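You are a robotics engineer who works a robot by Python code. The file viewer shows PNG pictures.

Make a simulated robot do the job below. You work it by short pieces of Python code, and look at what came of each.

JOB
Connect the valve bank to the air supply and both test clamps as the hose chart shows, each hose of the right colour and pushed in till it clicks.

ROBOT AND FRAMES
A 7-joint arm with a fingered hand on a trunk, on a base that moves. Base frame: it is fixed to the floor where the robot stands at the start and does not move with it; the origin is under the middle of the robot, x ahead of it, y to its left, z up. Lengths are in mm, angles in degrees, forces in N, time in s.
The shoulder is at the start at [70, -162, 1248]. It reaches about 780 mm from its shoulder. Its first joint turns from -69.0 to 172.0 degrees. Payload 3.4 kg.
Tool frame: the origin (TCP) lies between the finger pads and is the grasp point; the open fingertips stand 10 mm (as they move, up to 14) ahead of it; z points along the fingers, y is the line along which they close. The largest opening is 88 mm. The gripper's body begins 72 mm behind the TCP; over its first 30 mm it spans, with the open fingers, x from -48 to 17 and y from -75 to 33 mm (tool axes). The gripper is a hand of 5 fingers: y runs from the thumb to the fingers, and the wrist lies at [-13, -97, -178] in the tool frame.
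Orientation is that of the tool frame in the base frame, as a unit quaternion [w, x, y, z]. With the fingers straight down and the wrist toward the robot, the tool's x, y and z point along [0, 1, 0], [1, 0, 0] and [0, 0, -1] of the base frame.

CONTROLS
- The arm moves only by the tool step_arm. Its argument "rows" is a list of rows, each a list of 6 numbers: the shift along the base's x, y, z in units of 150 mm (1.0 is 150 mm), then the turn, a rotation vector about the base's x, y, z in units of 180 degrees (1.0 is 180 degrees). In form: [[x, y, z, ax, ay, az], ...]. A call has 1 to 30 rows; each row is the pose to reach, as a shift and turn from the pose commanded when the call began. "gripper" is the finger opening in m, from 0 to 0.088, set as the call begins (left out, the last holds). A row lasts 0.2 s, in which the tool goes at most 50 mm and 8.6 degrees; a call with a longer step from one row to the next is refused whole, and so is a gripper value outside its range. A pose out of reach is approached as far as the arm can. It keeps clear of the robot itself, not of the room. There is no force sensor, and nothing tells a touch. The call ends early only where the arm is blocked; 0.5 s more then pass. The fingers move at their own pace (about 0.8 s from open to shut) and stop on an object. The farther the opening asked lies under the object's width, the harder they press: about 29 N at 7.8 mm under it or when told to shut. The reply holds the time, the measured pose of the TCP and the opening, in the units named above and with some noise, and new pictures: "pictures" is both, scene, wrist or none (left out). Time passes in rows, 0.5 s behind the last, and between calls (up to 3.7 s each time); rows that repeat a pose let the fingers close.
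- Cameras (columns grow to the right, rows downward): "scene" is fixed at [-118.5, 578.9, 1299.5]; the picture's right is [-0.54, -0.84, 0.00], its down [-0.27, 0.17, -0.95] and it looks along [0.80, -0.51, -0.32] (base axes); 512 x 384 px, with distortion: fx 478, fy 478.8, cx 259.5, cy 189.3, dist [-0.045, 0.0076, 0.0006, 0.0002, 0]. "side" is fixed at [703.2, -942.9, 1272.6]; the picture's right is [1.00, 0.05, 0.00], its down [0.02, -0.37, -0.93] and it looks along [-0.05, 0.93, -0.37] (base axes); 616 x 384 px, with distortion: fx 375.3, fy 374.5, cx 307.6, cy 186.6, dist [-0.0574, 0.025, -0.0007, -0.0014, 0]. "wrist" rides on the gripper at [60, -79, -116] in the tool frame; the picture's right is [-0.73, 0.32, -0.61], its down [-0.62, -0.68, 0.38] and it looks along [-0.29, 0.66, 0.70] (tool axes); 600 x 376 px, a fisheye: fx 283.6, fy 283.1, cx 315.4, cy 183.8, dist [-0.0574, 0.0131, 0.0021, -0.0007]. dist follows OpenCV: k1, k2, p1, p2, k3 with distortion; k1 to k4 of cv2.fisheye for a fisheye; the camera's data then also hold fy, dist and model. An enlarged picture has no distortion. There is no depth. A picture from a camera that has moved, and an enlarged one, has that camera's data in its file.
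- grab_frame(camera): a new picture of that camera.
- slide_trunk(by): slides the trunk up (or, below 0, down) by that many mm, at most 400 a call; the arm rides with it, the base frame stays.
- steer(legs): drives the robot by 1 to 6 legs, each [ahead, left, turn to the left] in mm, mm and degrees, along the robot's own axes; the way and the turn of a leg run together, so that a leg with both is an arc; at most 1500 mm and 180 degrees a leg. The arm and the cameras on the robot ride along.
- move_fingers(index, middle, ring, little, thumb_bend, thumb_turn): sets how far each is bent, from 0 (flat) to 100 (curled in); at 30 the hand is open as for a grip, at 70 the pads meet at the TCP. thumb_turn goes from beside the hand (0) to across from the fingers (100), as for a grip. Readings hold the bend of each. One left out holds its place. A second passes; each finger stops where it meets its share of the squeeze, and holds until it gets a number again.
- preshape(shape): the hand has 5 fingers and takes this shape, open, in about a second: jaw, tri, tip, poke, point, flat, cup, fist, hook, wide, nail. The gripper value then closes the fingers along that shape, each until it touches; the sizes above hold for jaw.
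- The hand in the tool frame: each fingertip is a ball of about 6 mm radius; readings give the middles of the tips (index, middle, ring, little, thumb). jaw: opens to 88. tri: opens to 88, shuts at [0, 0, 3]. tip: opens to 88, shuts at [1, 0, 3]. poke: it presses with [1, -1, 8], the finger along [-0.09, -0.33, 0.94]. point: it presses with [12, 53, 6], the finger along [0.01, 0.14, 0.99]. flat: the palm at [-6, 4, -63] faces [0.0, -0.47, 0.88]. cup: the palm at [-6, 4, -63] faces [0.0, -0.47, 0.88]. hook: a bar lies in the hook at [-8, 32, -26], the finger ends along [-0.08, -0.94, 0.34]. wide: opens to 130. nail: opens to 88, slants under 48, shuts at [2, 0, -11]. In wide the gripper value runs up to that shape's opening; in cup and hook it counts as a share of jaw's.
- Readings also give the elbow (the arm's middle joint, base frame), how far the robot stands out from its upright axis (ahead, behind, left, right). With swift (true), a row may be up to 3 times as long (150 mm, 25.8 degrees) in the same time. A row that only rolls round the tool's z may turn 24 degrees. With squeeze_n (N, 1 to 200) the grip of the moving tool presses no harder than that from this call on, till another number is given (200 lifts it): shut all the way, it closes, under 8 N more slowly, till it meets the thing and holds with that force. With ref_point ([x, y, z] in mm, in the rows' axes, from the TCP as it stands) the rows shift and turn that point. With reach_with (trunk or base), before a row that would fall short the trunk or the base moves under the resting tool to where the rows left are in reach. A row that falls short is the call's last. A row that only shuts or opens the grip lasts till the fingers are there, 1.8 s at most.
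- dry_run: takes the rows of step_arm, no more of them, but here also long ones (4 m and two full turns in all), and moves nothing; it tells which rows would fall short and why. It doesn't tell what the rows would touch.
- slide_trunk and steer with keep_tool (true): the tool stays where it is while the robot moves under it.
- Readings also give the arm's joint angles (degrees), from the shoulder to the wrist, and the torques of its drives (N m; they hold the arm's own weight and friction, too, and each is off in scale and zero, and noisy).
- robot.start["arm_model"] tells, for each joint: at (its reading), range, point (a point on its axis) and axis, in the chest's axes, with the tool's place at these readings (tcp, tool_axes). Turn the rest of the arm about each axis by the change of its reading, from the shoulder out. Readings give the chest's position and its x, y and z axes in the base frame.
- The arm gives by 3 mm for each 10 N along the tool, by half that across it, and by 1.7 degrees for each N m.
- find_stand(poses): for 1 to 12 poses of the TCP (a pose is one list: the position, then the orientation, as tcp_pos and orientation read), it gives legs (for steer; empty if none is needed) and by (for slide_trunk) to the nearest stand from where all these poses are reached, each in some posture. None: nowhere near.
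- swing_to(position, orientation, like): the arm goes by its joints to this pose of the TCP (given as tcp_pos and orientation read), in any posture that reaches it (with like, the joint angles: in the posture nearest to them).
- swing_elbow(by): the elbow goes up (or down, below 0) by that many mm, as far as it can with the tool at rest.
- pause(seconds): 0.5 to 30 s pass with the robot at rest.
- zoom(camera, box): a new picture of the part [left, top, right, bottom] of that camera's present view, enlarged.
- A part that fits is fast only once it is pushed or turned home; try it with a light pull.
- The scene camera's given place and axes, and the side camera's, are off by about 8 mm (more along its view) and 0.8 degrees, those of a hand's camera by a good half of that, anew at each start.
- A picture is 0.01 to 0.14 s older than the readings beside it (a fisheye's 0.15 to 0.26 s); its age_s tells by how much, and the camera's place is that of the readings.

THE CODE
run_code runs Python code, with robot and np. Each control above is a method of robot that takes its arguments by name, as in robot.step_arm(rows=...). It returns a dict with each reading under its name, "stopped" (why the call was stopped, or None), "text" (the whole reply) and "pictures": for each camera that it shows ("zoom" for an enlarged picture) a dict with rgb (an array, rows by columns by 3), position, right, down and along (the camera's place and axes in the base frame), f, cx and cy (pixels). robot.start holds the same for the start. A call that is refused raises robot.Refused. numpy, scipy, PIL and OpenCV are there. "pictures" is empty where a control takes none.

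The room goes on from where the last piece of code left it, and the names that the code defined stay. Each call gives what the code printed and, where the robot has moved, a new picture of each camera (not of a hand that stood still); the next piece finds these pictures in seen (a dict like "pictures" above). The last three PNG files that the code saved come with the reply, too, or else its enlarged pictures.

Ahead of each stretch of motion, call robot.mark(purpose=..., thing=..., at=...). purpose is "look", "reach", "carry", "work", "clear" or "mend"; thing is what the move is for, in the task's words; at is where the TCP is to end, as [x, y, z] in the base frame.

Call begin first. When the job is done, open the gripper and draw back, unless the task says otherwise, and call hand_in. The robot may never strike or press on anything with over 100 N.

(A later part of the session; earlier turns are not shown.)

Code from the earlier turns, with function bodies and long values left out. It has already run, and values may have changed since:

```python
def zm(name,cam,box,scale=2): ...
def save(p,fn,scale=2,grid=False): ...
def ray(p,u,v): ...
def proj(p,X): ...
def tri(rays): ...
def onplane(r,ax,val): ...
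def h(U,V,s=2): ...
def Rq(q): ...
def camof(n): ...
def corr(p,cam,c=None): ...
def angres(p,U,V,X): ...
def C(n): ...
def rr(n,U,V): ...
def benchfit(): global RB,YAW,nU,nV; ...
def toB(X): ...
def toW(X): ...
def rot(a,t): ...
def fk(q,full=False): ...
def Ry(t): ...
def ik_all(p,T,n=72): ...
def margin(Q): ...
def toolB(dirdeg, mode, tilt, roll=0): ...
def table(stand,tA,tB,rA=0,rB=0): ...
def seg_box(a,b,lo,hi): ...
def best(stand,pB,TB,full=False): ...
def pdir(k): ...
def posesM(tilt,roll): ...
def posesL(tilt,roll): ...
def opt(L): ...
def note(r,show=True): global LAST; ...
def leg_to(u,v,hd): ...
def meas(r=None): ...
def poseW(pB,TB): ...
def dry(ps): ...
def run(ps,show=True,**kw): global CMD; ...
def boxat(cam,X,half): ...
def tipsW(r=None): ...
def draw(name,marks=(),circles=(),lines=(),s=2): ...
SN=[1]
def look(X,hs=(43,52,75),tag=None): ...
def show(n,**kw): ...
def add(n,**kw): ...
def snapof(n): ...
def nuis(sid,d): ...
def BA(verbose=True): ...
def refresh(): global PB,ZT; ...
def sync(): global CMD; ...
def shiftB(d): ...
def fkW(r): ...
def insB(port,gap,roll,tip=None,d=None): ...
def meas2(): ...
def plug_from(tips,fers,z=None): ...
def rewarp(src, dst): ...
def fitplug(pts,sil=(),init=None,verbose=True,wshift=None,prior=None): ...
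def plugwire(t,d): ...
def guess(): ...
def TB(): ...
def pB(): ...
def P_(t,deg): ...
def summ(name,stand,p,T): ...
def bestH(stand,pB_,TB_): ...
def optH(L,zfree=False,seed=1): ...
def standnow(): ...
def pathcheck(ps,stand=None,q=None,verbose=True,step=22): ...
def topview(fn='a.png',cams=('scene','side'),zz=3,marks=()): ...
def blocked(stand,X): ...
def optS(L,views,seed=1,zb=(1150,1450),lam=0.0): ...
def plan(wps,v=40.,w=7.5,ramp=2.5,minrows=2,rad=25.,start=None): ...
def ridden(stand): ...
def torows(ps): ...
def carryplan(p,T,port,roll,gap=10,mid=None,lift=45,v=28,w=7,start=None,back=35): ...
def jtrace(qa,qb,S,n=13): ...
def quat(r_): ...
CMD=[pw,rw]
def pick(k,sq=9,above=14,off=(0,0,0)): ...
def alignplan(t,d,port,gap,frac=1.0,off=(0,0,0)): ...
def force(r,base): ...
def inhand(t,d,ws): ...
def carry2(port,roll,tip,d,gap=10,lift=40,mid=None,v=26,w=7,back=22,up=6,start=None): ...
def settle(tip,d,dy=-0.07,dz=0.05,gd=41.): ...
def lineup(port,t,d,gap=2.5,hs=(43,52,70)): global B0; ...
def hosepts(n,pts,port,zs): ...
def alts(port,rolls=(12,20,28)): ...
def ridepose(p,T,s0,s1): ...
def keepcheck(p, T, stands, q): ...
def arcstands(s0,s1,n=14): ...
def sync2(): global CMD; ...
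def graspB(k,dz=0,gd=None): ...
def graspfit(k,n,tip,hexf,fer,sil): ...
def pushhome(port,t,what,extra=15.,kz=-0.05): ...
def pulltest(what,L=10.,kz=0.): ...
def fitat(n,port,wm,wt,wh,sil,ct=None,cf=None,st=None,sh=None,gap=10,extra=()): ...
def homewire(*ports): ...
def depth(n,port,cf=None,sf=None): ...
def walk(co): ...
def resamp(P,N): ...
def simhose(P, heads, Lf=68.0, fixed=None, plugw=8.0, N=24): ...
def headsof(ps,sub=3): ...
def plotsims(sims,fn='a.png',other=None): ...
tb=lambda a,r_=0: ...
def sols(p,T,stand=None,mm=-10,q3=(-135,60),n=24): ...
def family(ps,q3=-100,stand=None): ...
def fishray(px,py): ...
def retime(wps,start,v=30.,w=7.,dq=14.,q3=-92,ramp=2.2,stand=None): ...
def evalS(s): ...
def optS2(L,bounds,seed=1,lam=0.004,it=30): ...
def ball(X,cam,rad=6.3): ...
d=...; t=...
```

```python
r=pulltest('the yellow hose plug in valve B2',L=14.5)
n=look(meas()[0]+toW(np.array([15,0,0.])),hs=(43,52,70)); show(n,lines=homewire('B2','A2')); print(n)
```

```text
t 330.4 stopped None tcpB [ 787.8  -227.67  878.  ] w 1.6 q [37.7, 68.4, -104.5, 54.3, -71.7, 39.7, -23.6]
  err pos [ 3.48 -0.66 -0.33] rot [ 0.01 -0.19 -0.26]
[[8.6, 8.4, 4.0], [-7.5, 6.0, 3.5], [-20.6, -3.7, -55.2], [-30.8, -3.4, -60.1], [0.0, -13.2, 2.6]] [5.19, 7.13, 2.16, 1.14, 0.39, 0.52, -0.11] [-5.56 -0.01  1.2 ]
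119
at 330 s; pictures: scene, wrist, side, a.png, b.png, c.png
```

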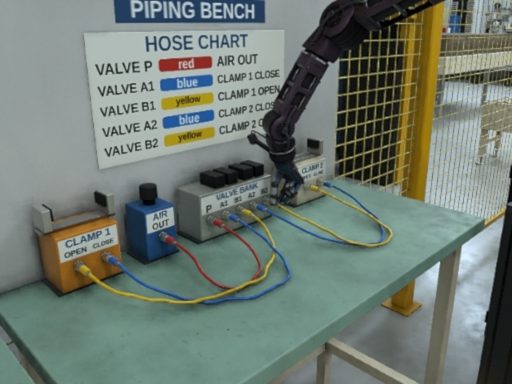

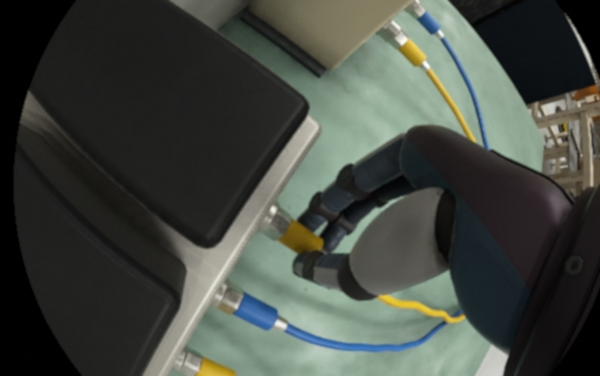

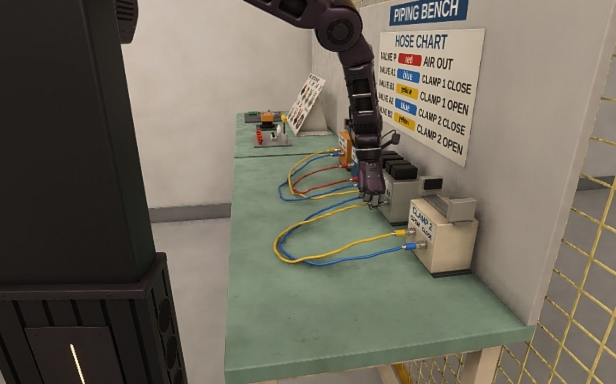

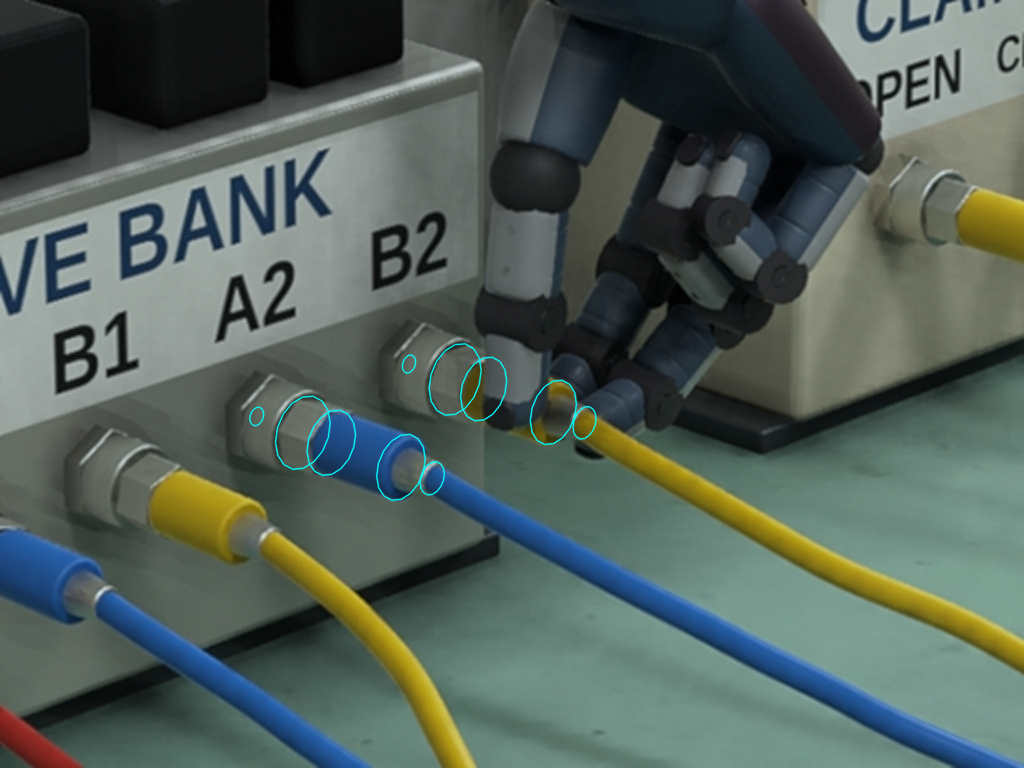

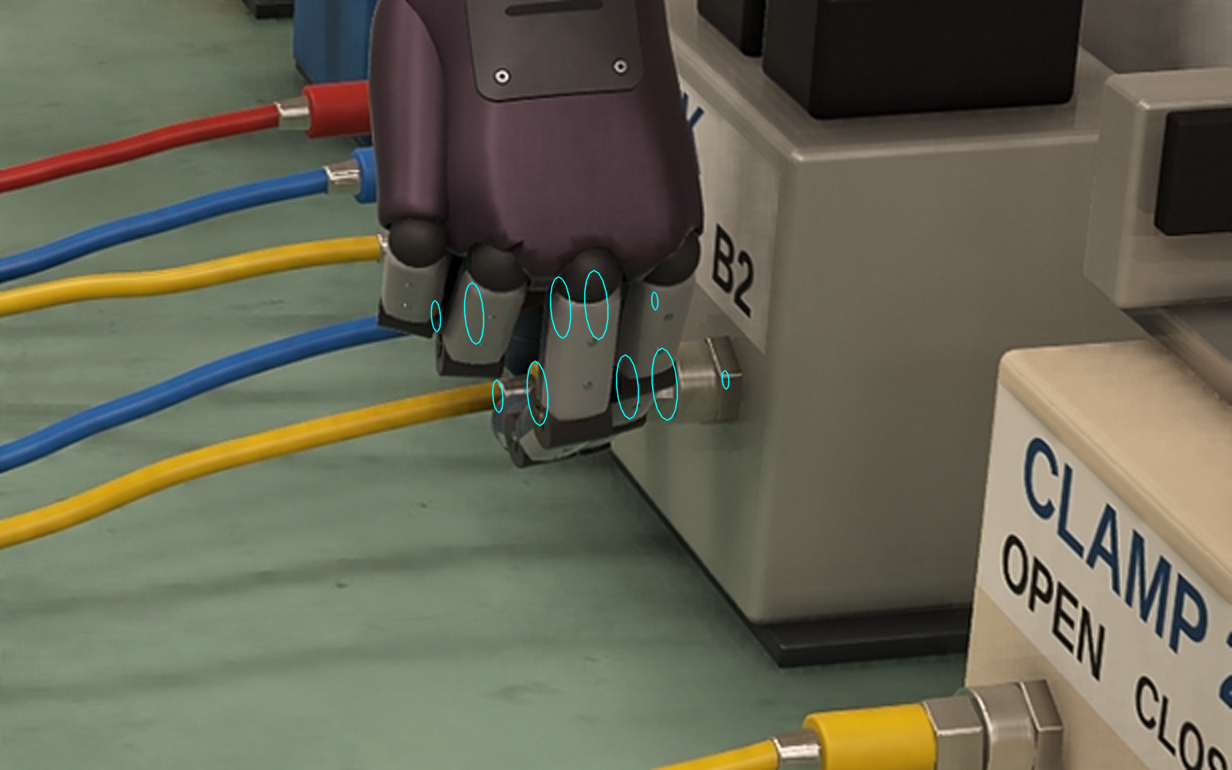

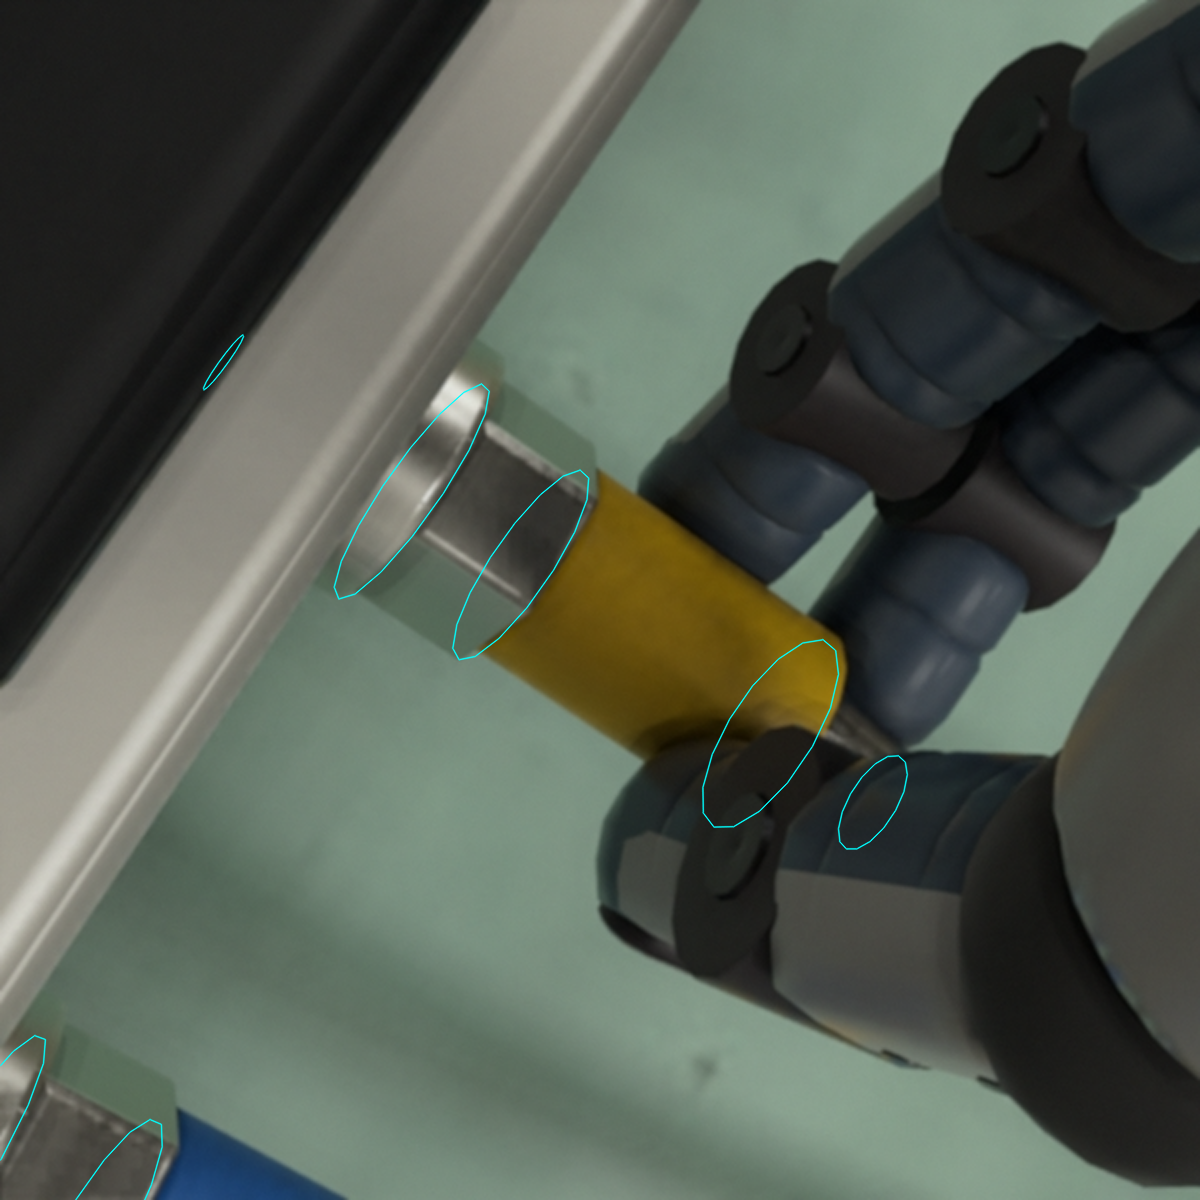

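```python
print(pB(),TB())
```

```text
[ 784.32 -227.01  878.33] [[ 1.   -0.02  0.04]
 [-0.04 -0.91  0.4 ]
 [ 0.03 -0.4  -0.91]]
at 330 s; pictures: none, as the robot has not moved
```

```python
pc=pB().copy(); Tc=TB().copy()
st_=shiftB([2,0,0])
pa_=pc+[2,0,0]
w1=poseW(pa_+[-8,-12,30],Tc); w2=poseW([720,-262,965],Tc); w3=poseW([610,-275,1030],Tc)
ps_=plan([w1,w2,w3],v=32,ramp=2.5,start=st_)
dd=dry([st_]+ps_)
print([np.round(toB(p),0).tolist() for p,_ in ps_])
```

```text
dry 12 every row is in reach
fingertips at the last pose, as now bent (base frame): [[664.0, -140.0, 1023.0], [649.0, -141.0, 1024.0], [636.0, -158.0, 1081.0], [627.0, -162.0, 1085.0], [654.0, -122.0, 1032.0]]
[[785.0, -229.0, 883.0], [780.0, -235.0, 899.0], [765.0, -244.0, 921.0], [746.0, -252.0, 940.0], [725.0, -259.0, 959.0], [703.0, -264.0, 975.0], [678.0, -267.0, 990.0], [654.0, -270.0, 1004.0], [629.0, -273.0, 1018.0], [615.0, -274.0, 1027.0], [610.0, -275.0, 1030.0]]
at 330 s; pictures: scene, wrist, side
```

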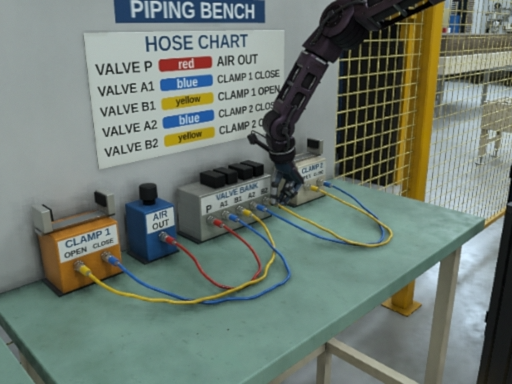

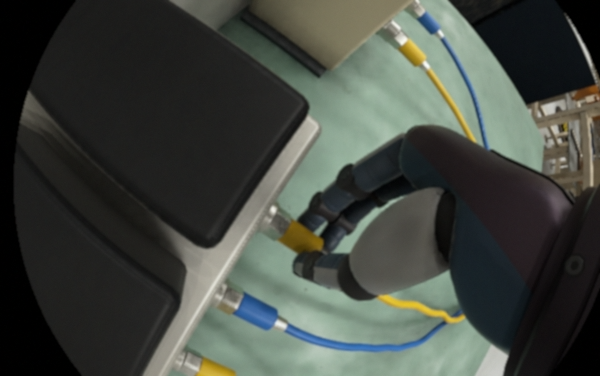

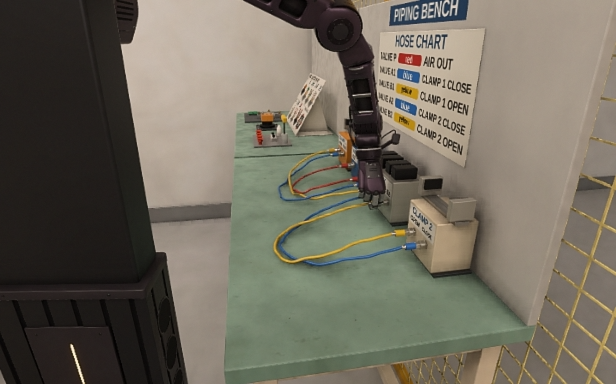

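```python
robot.mark(purpose='clear',thing='let go of the yellow hose plug in valve B2 and draw back',at=[float(x) for x in w3[0]])
r=run([st_],gripper=0.028); print(r['fingertips'])
r=run(ps_,gripper=0.04); print(r['fingertips'])
n=look(toW(np.array([800.,-135,876.])),hs=(75,70,110)); show(n,lines=homewire('P','A1','B1','A2','B2')); print(n)
```

```text
t 331.1 stopped None tcpB [ 787.37 -226.86  876.6 ] w 18.8 q [37.3, 67.9, -104.1, 53.3, -70.7, 40.1, -24.8]
  err pos [ 1.05  0.15 -1.73] rot [-0.05  0.22  0.06]
[[7.4, 16.8, 3.2], [-7.0, 17.1, 3.1], [-21.1, -5.4, -49.3], [-30.2, -7.4, -54.6], [0.4, -16.6, 3.0]]
t 333.9 stopped None tcpB [ 611.12 -274.02 1029.6 ] w 39.2 q [49.3, 99.8, -104.1, 129.6, -118.4, 58.0, 34.1]
  err pos [ 1.12  0.98 -0.4 ] rot [-0.07  0.11  0.03]
[[6.6, 25.7, 2.5], [-7.3, 26.8, 3.5], [-21.0, -6.4, -47.2], [-29.6, -7.6, -52.0], [0.2, -26.5, 1.8]]
120
at 334 s; pictures: scene, wrist, side, a.png, b.png, c.png
```

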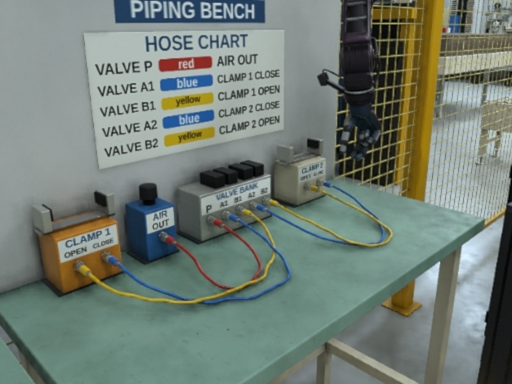

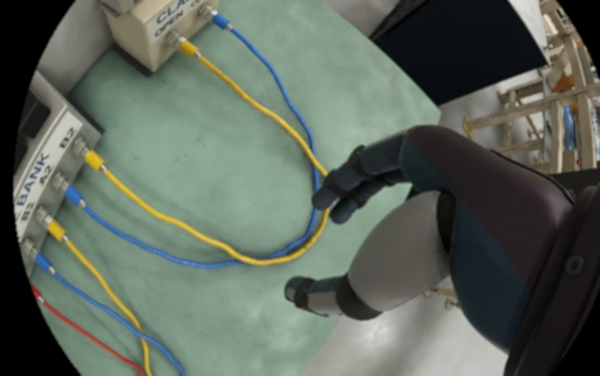

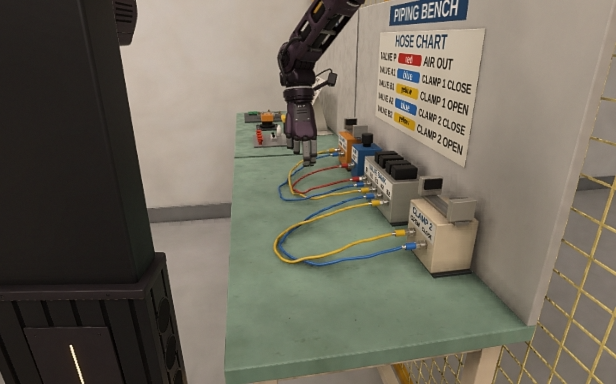

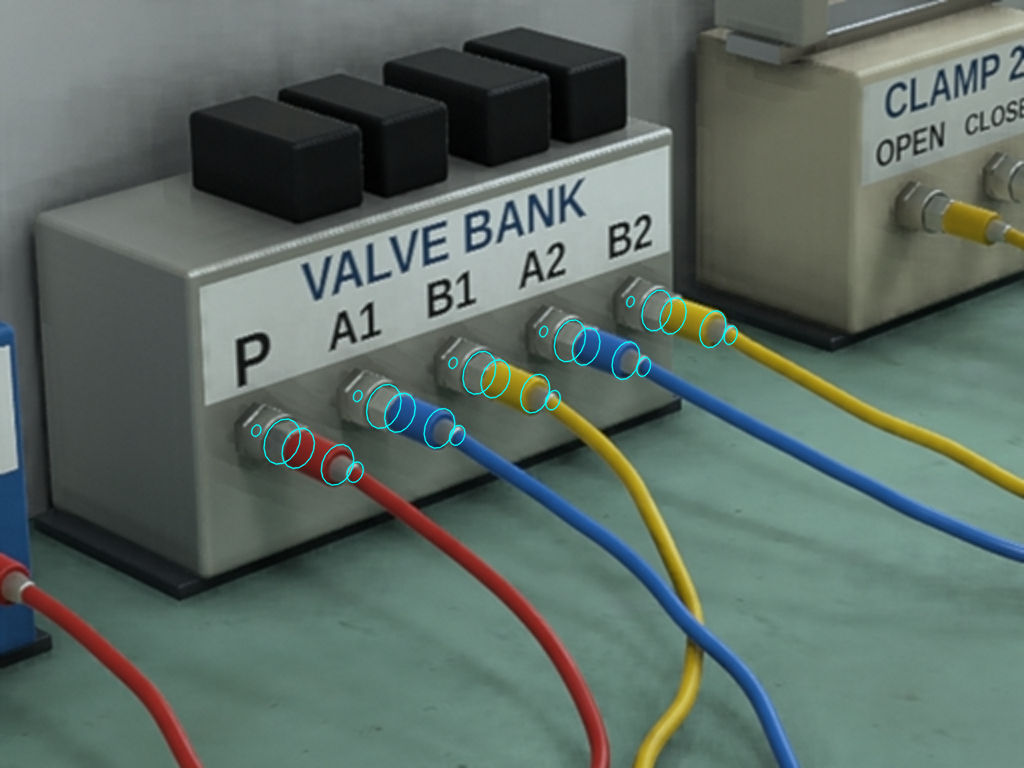

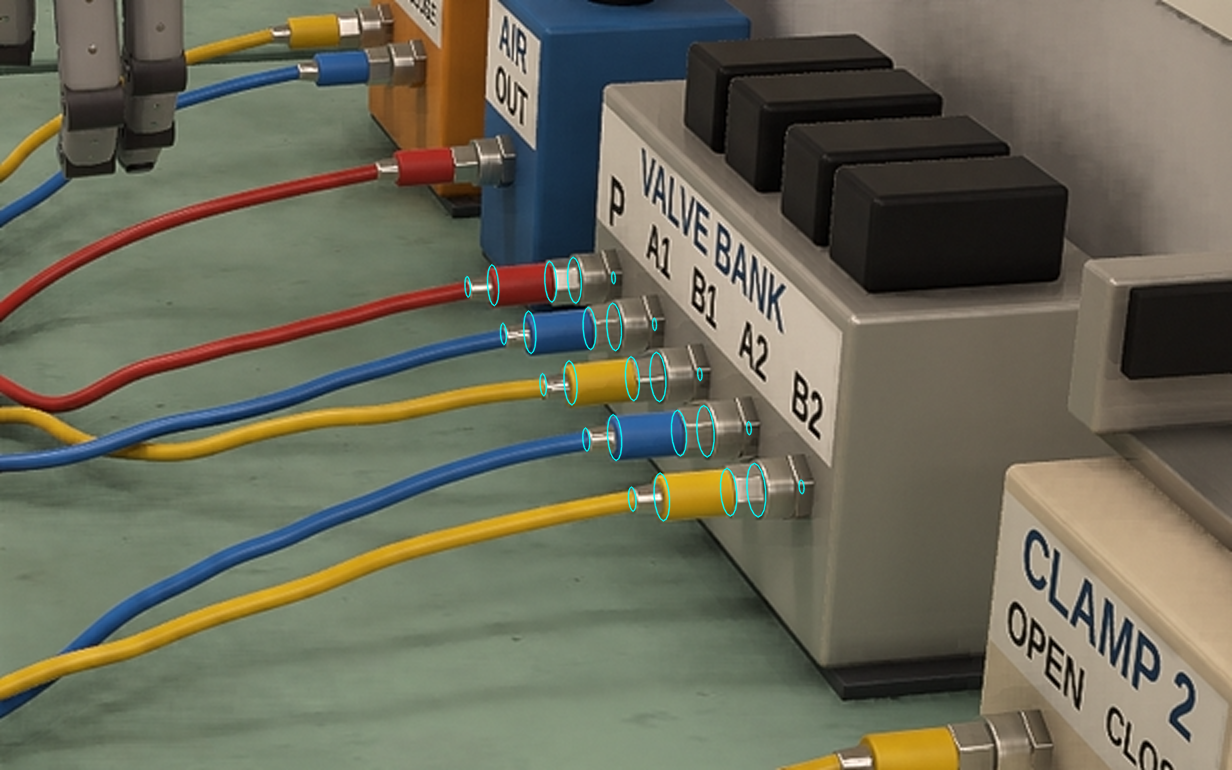

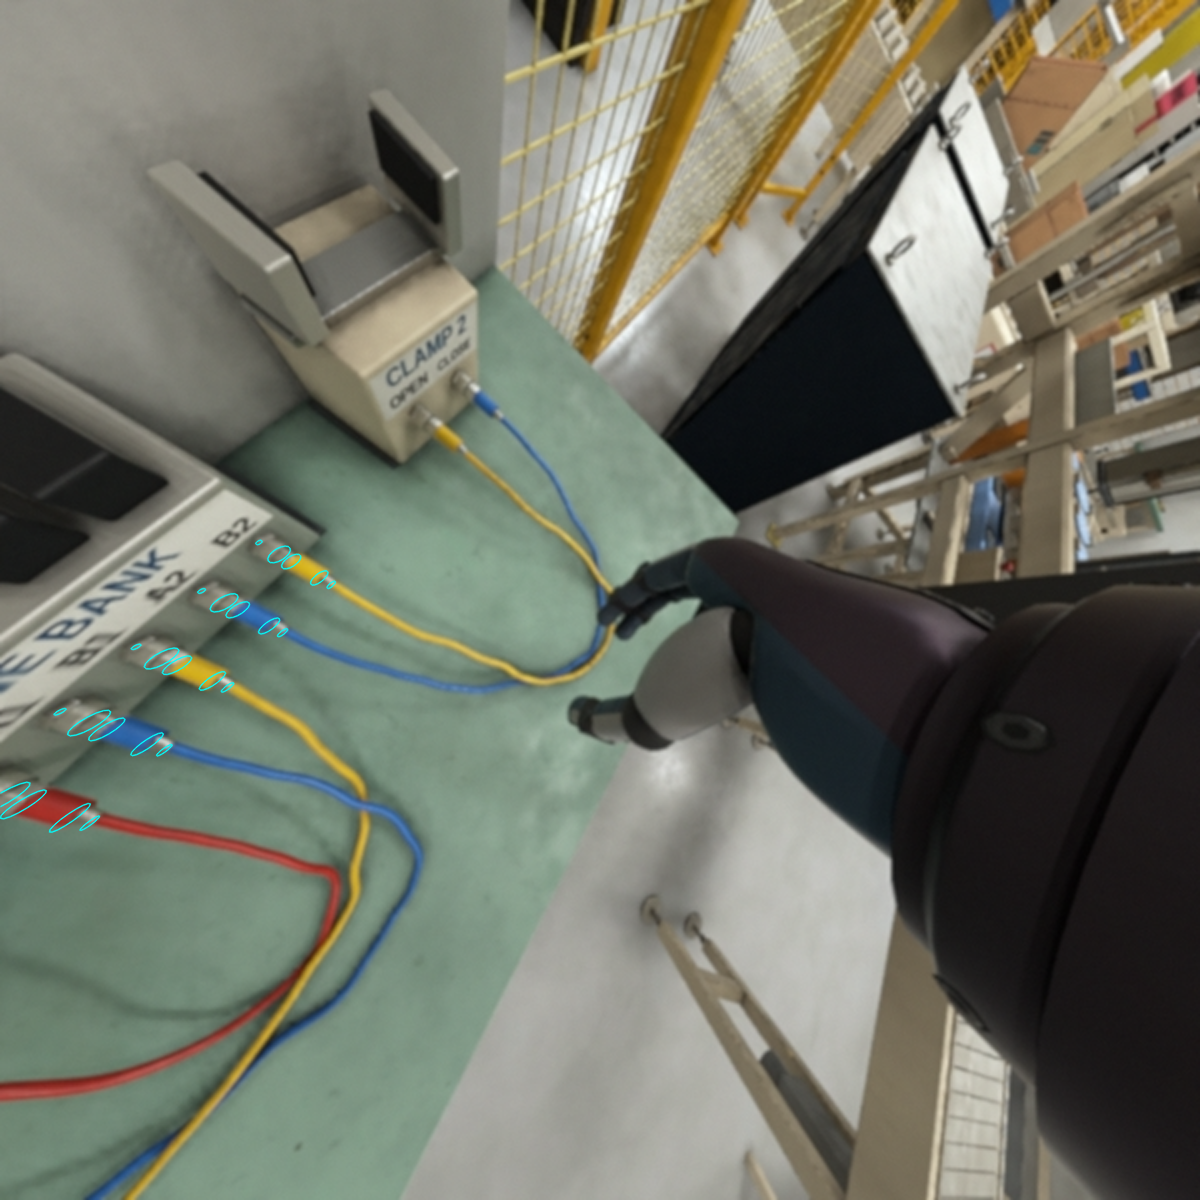

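```python
from PIL import Image
def zs(cam,box,fn):
    z=robot.zoom(camera=cam,box=box)['pictures']['zoom']['rgb']; Image.fromarray(np.asarray(z,np.uint8)).save(fn)
zs('scene',[35,190,195,310],'a.png')
zs('side',[375,200,465,270],'b.png')
zs('scene',[80,20,400,320],'c.png')
```

```text
at 334 s; pictures: a.png, b.png, c.png
```

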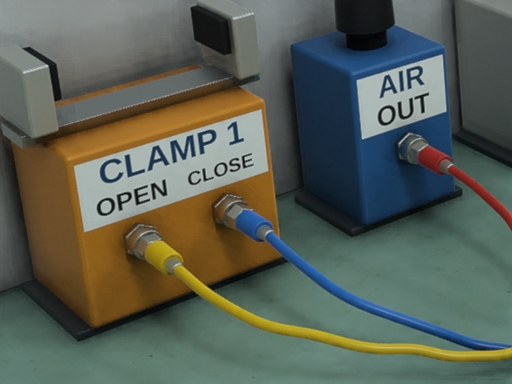

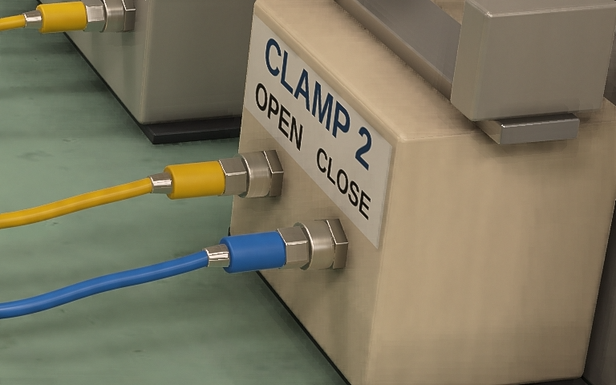

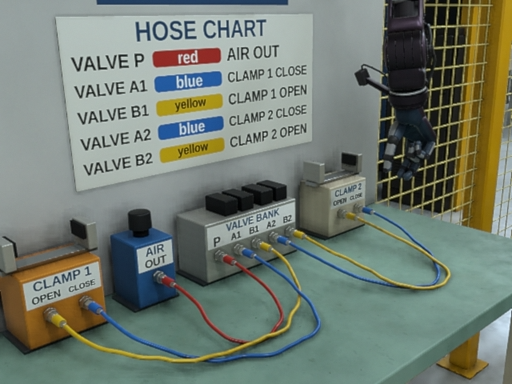

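```python
n=look(toW(np.array([800.,190,876.])),hs=(75,32,110)); show(n,lines=homewire('C1O','C1C','AIR')); print(n)
```

```text
121
at 334 s; pictures: a.png, b.png, c.png
```

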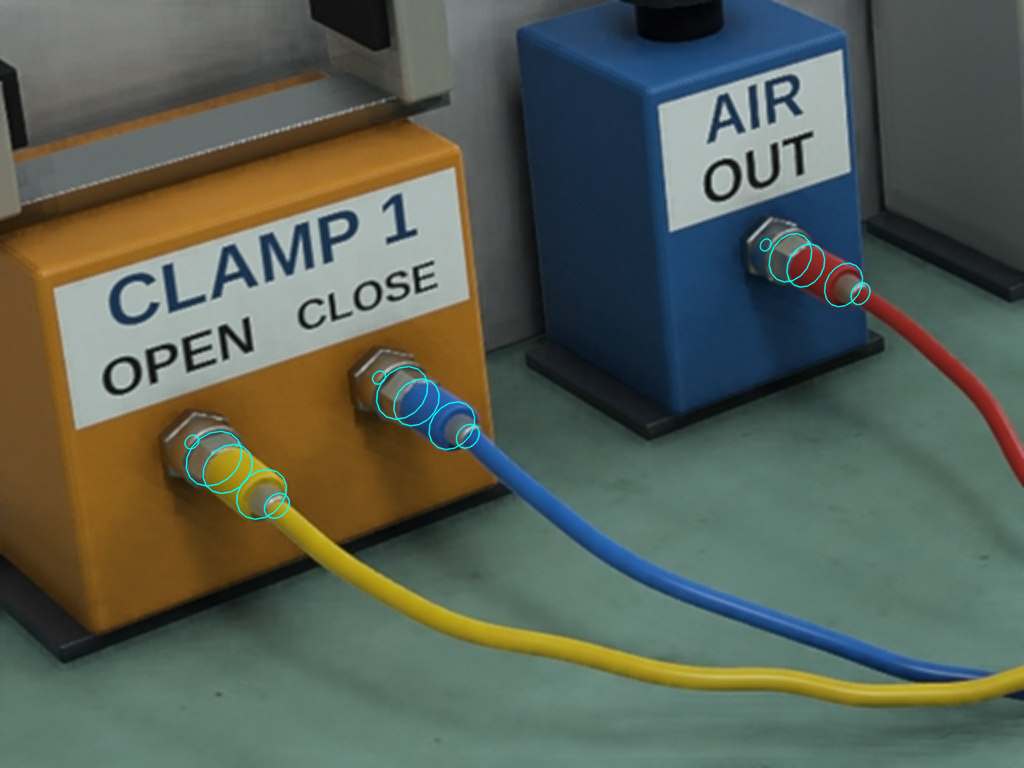

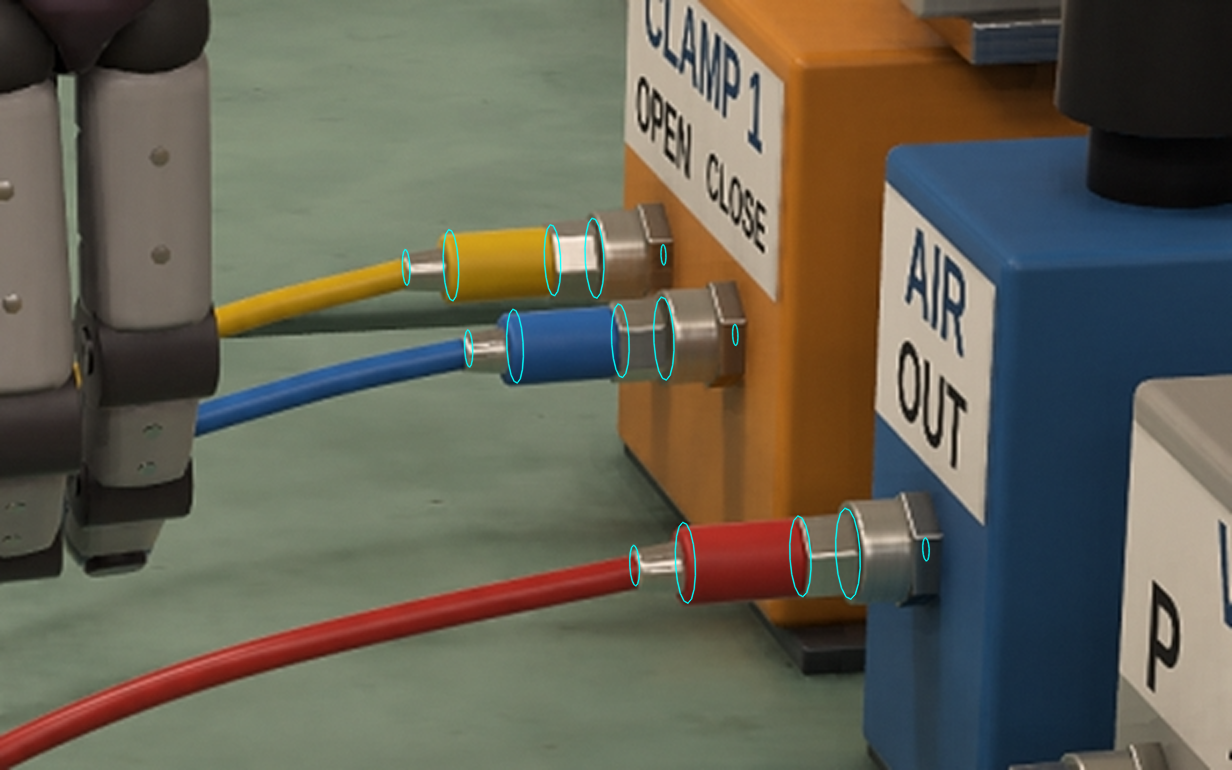

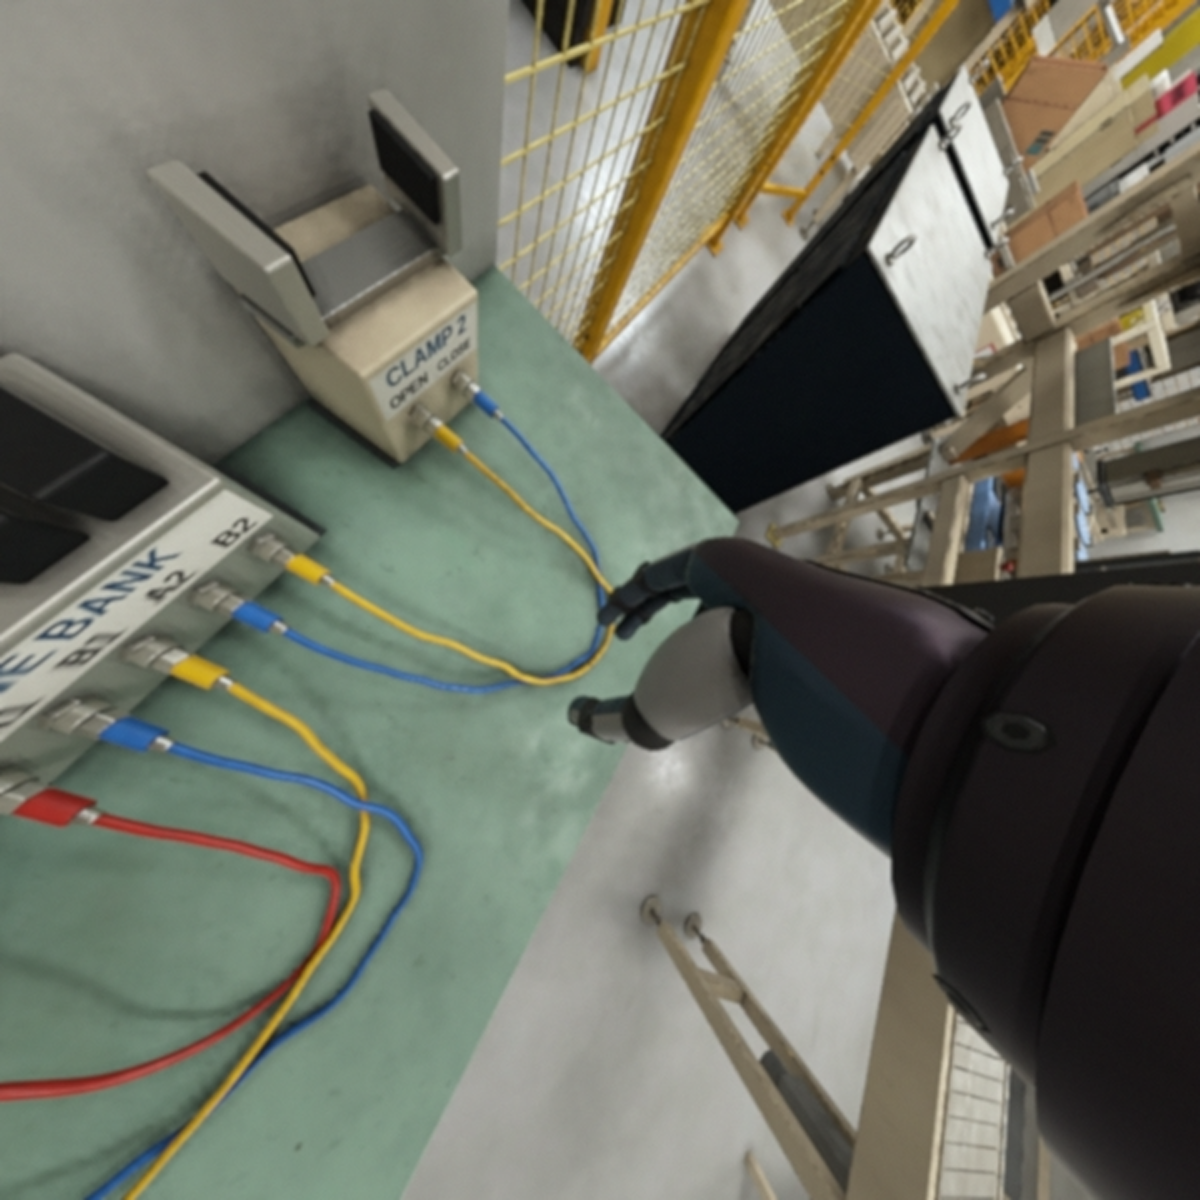

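Request:
hand_in()

```text
Handed in.
```

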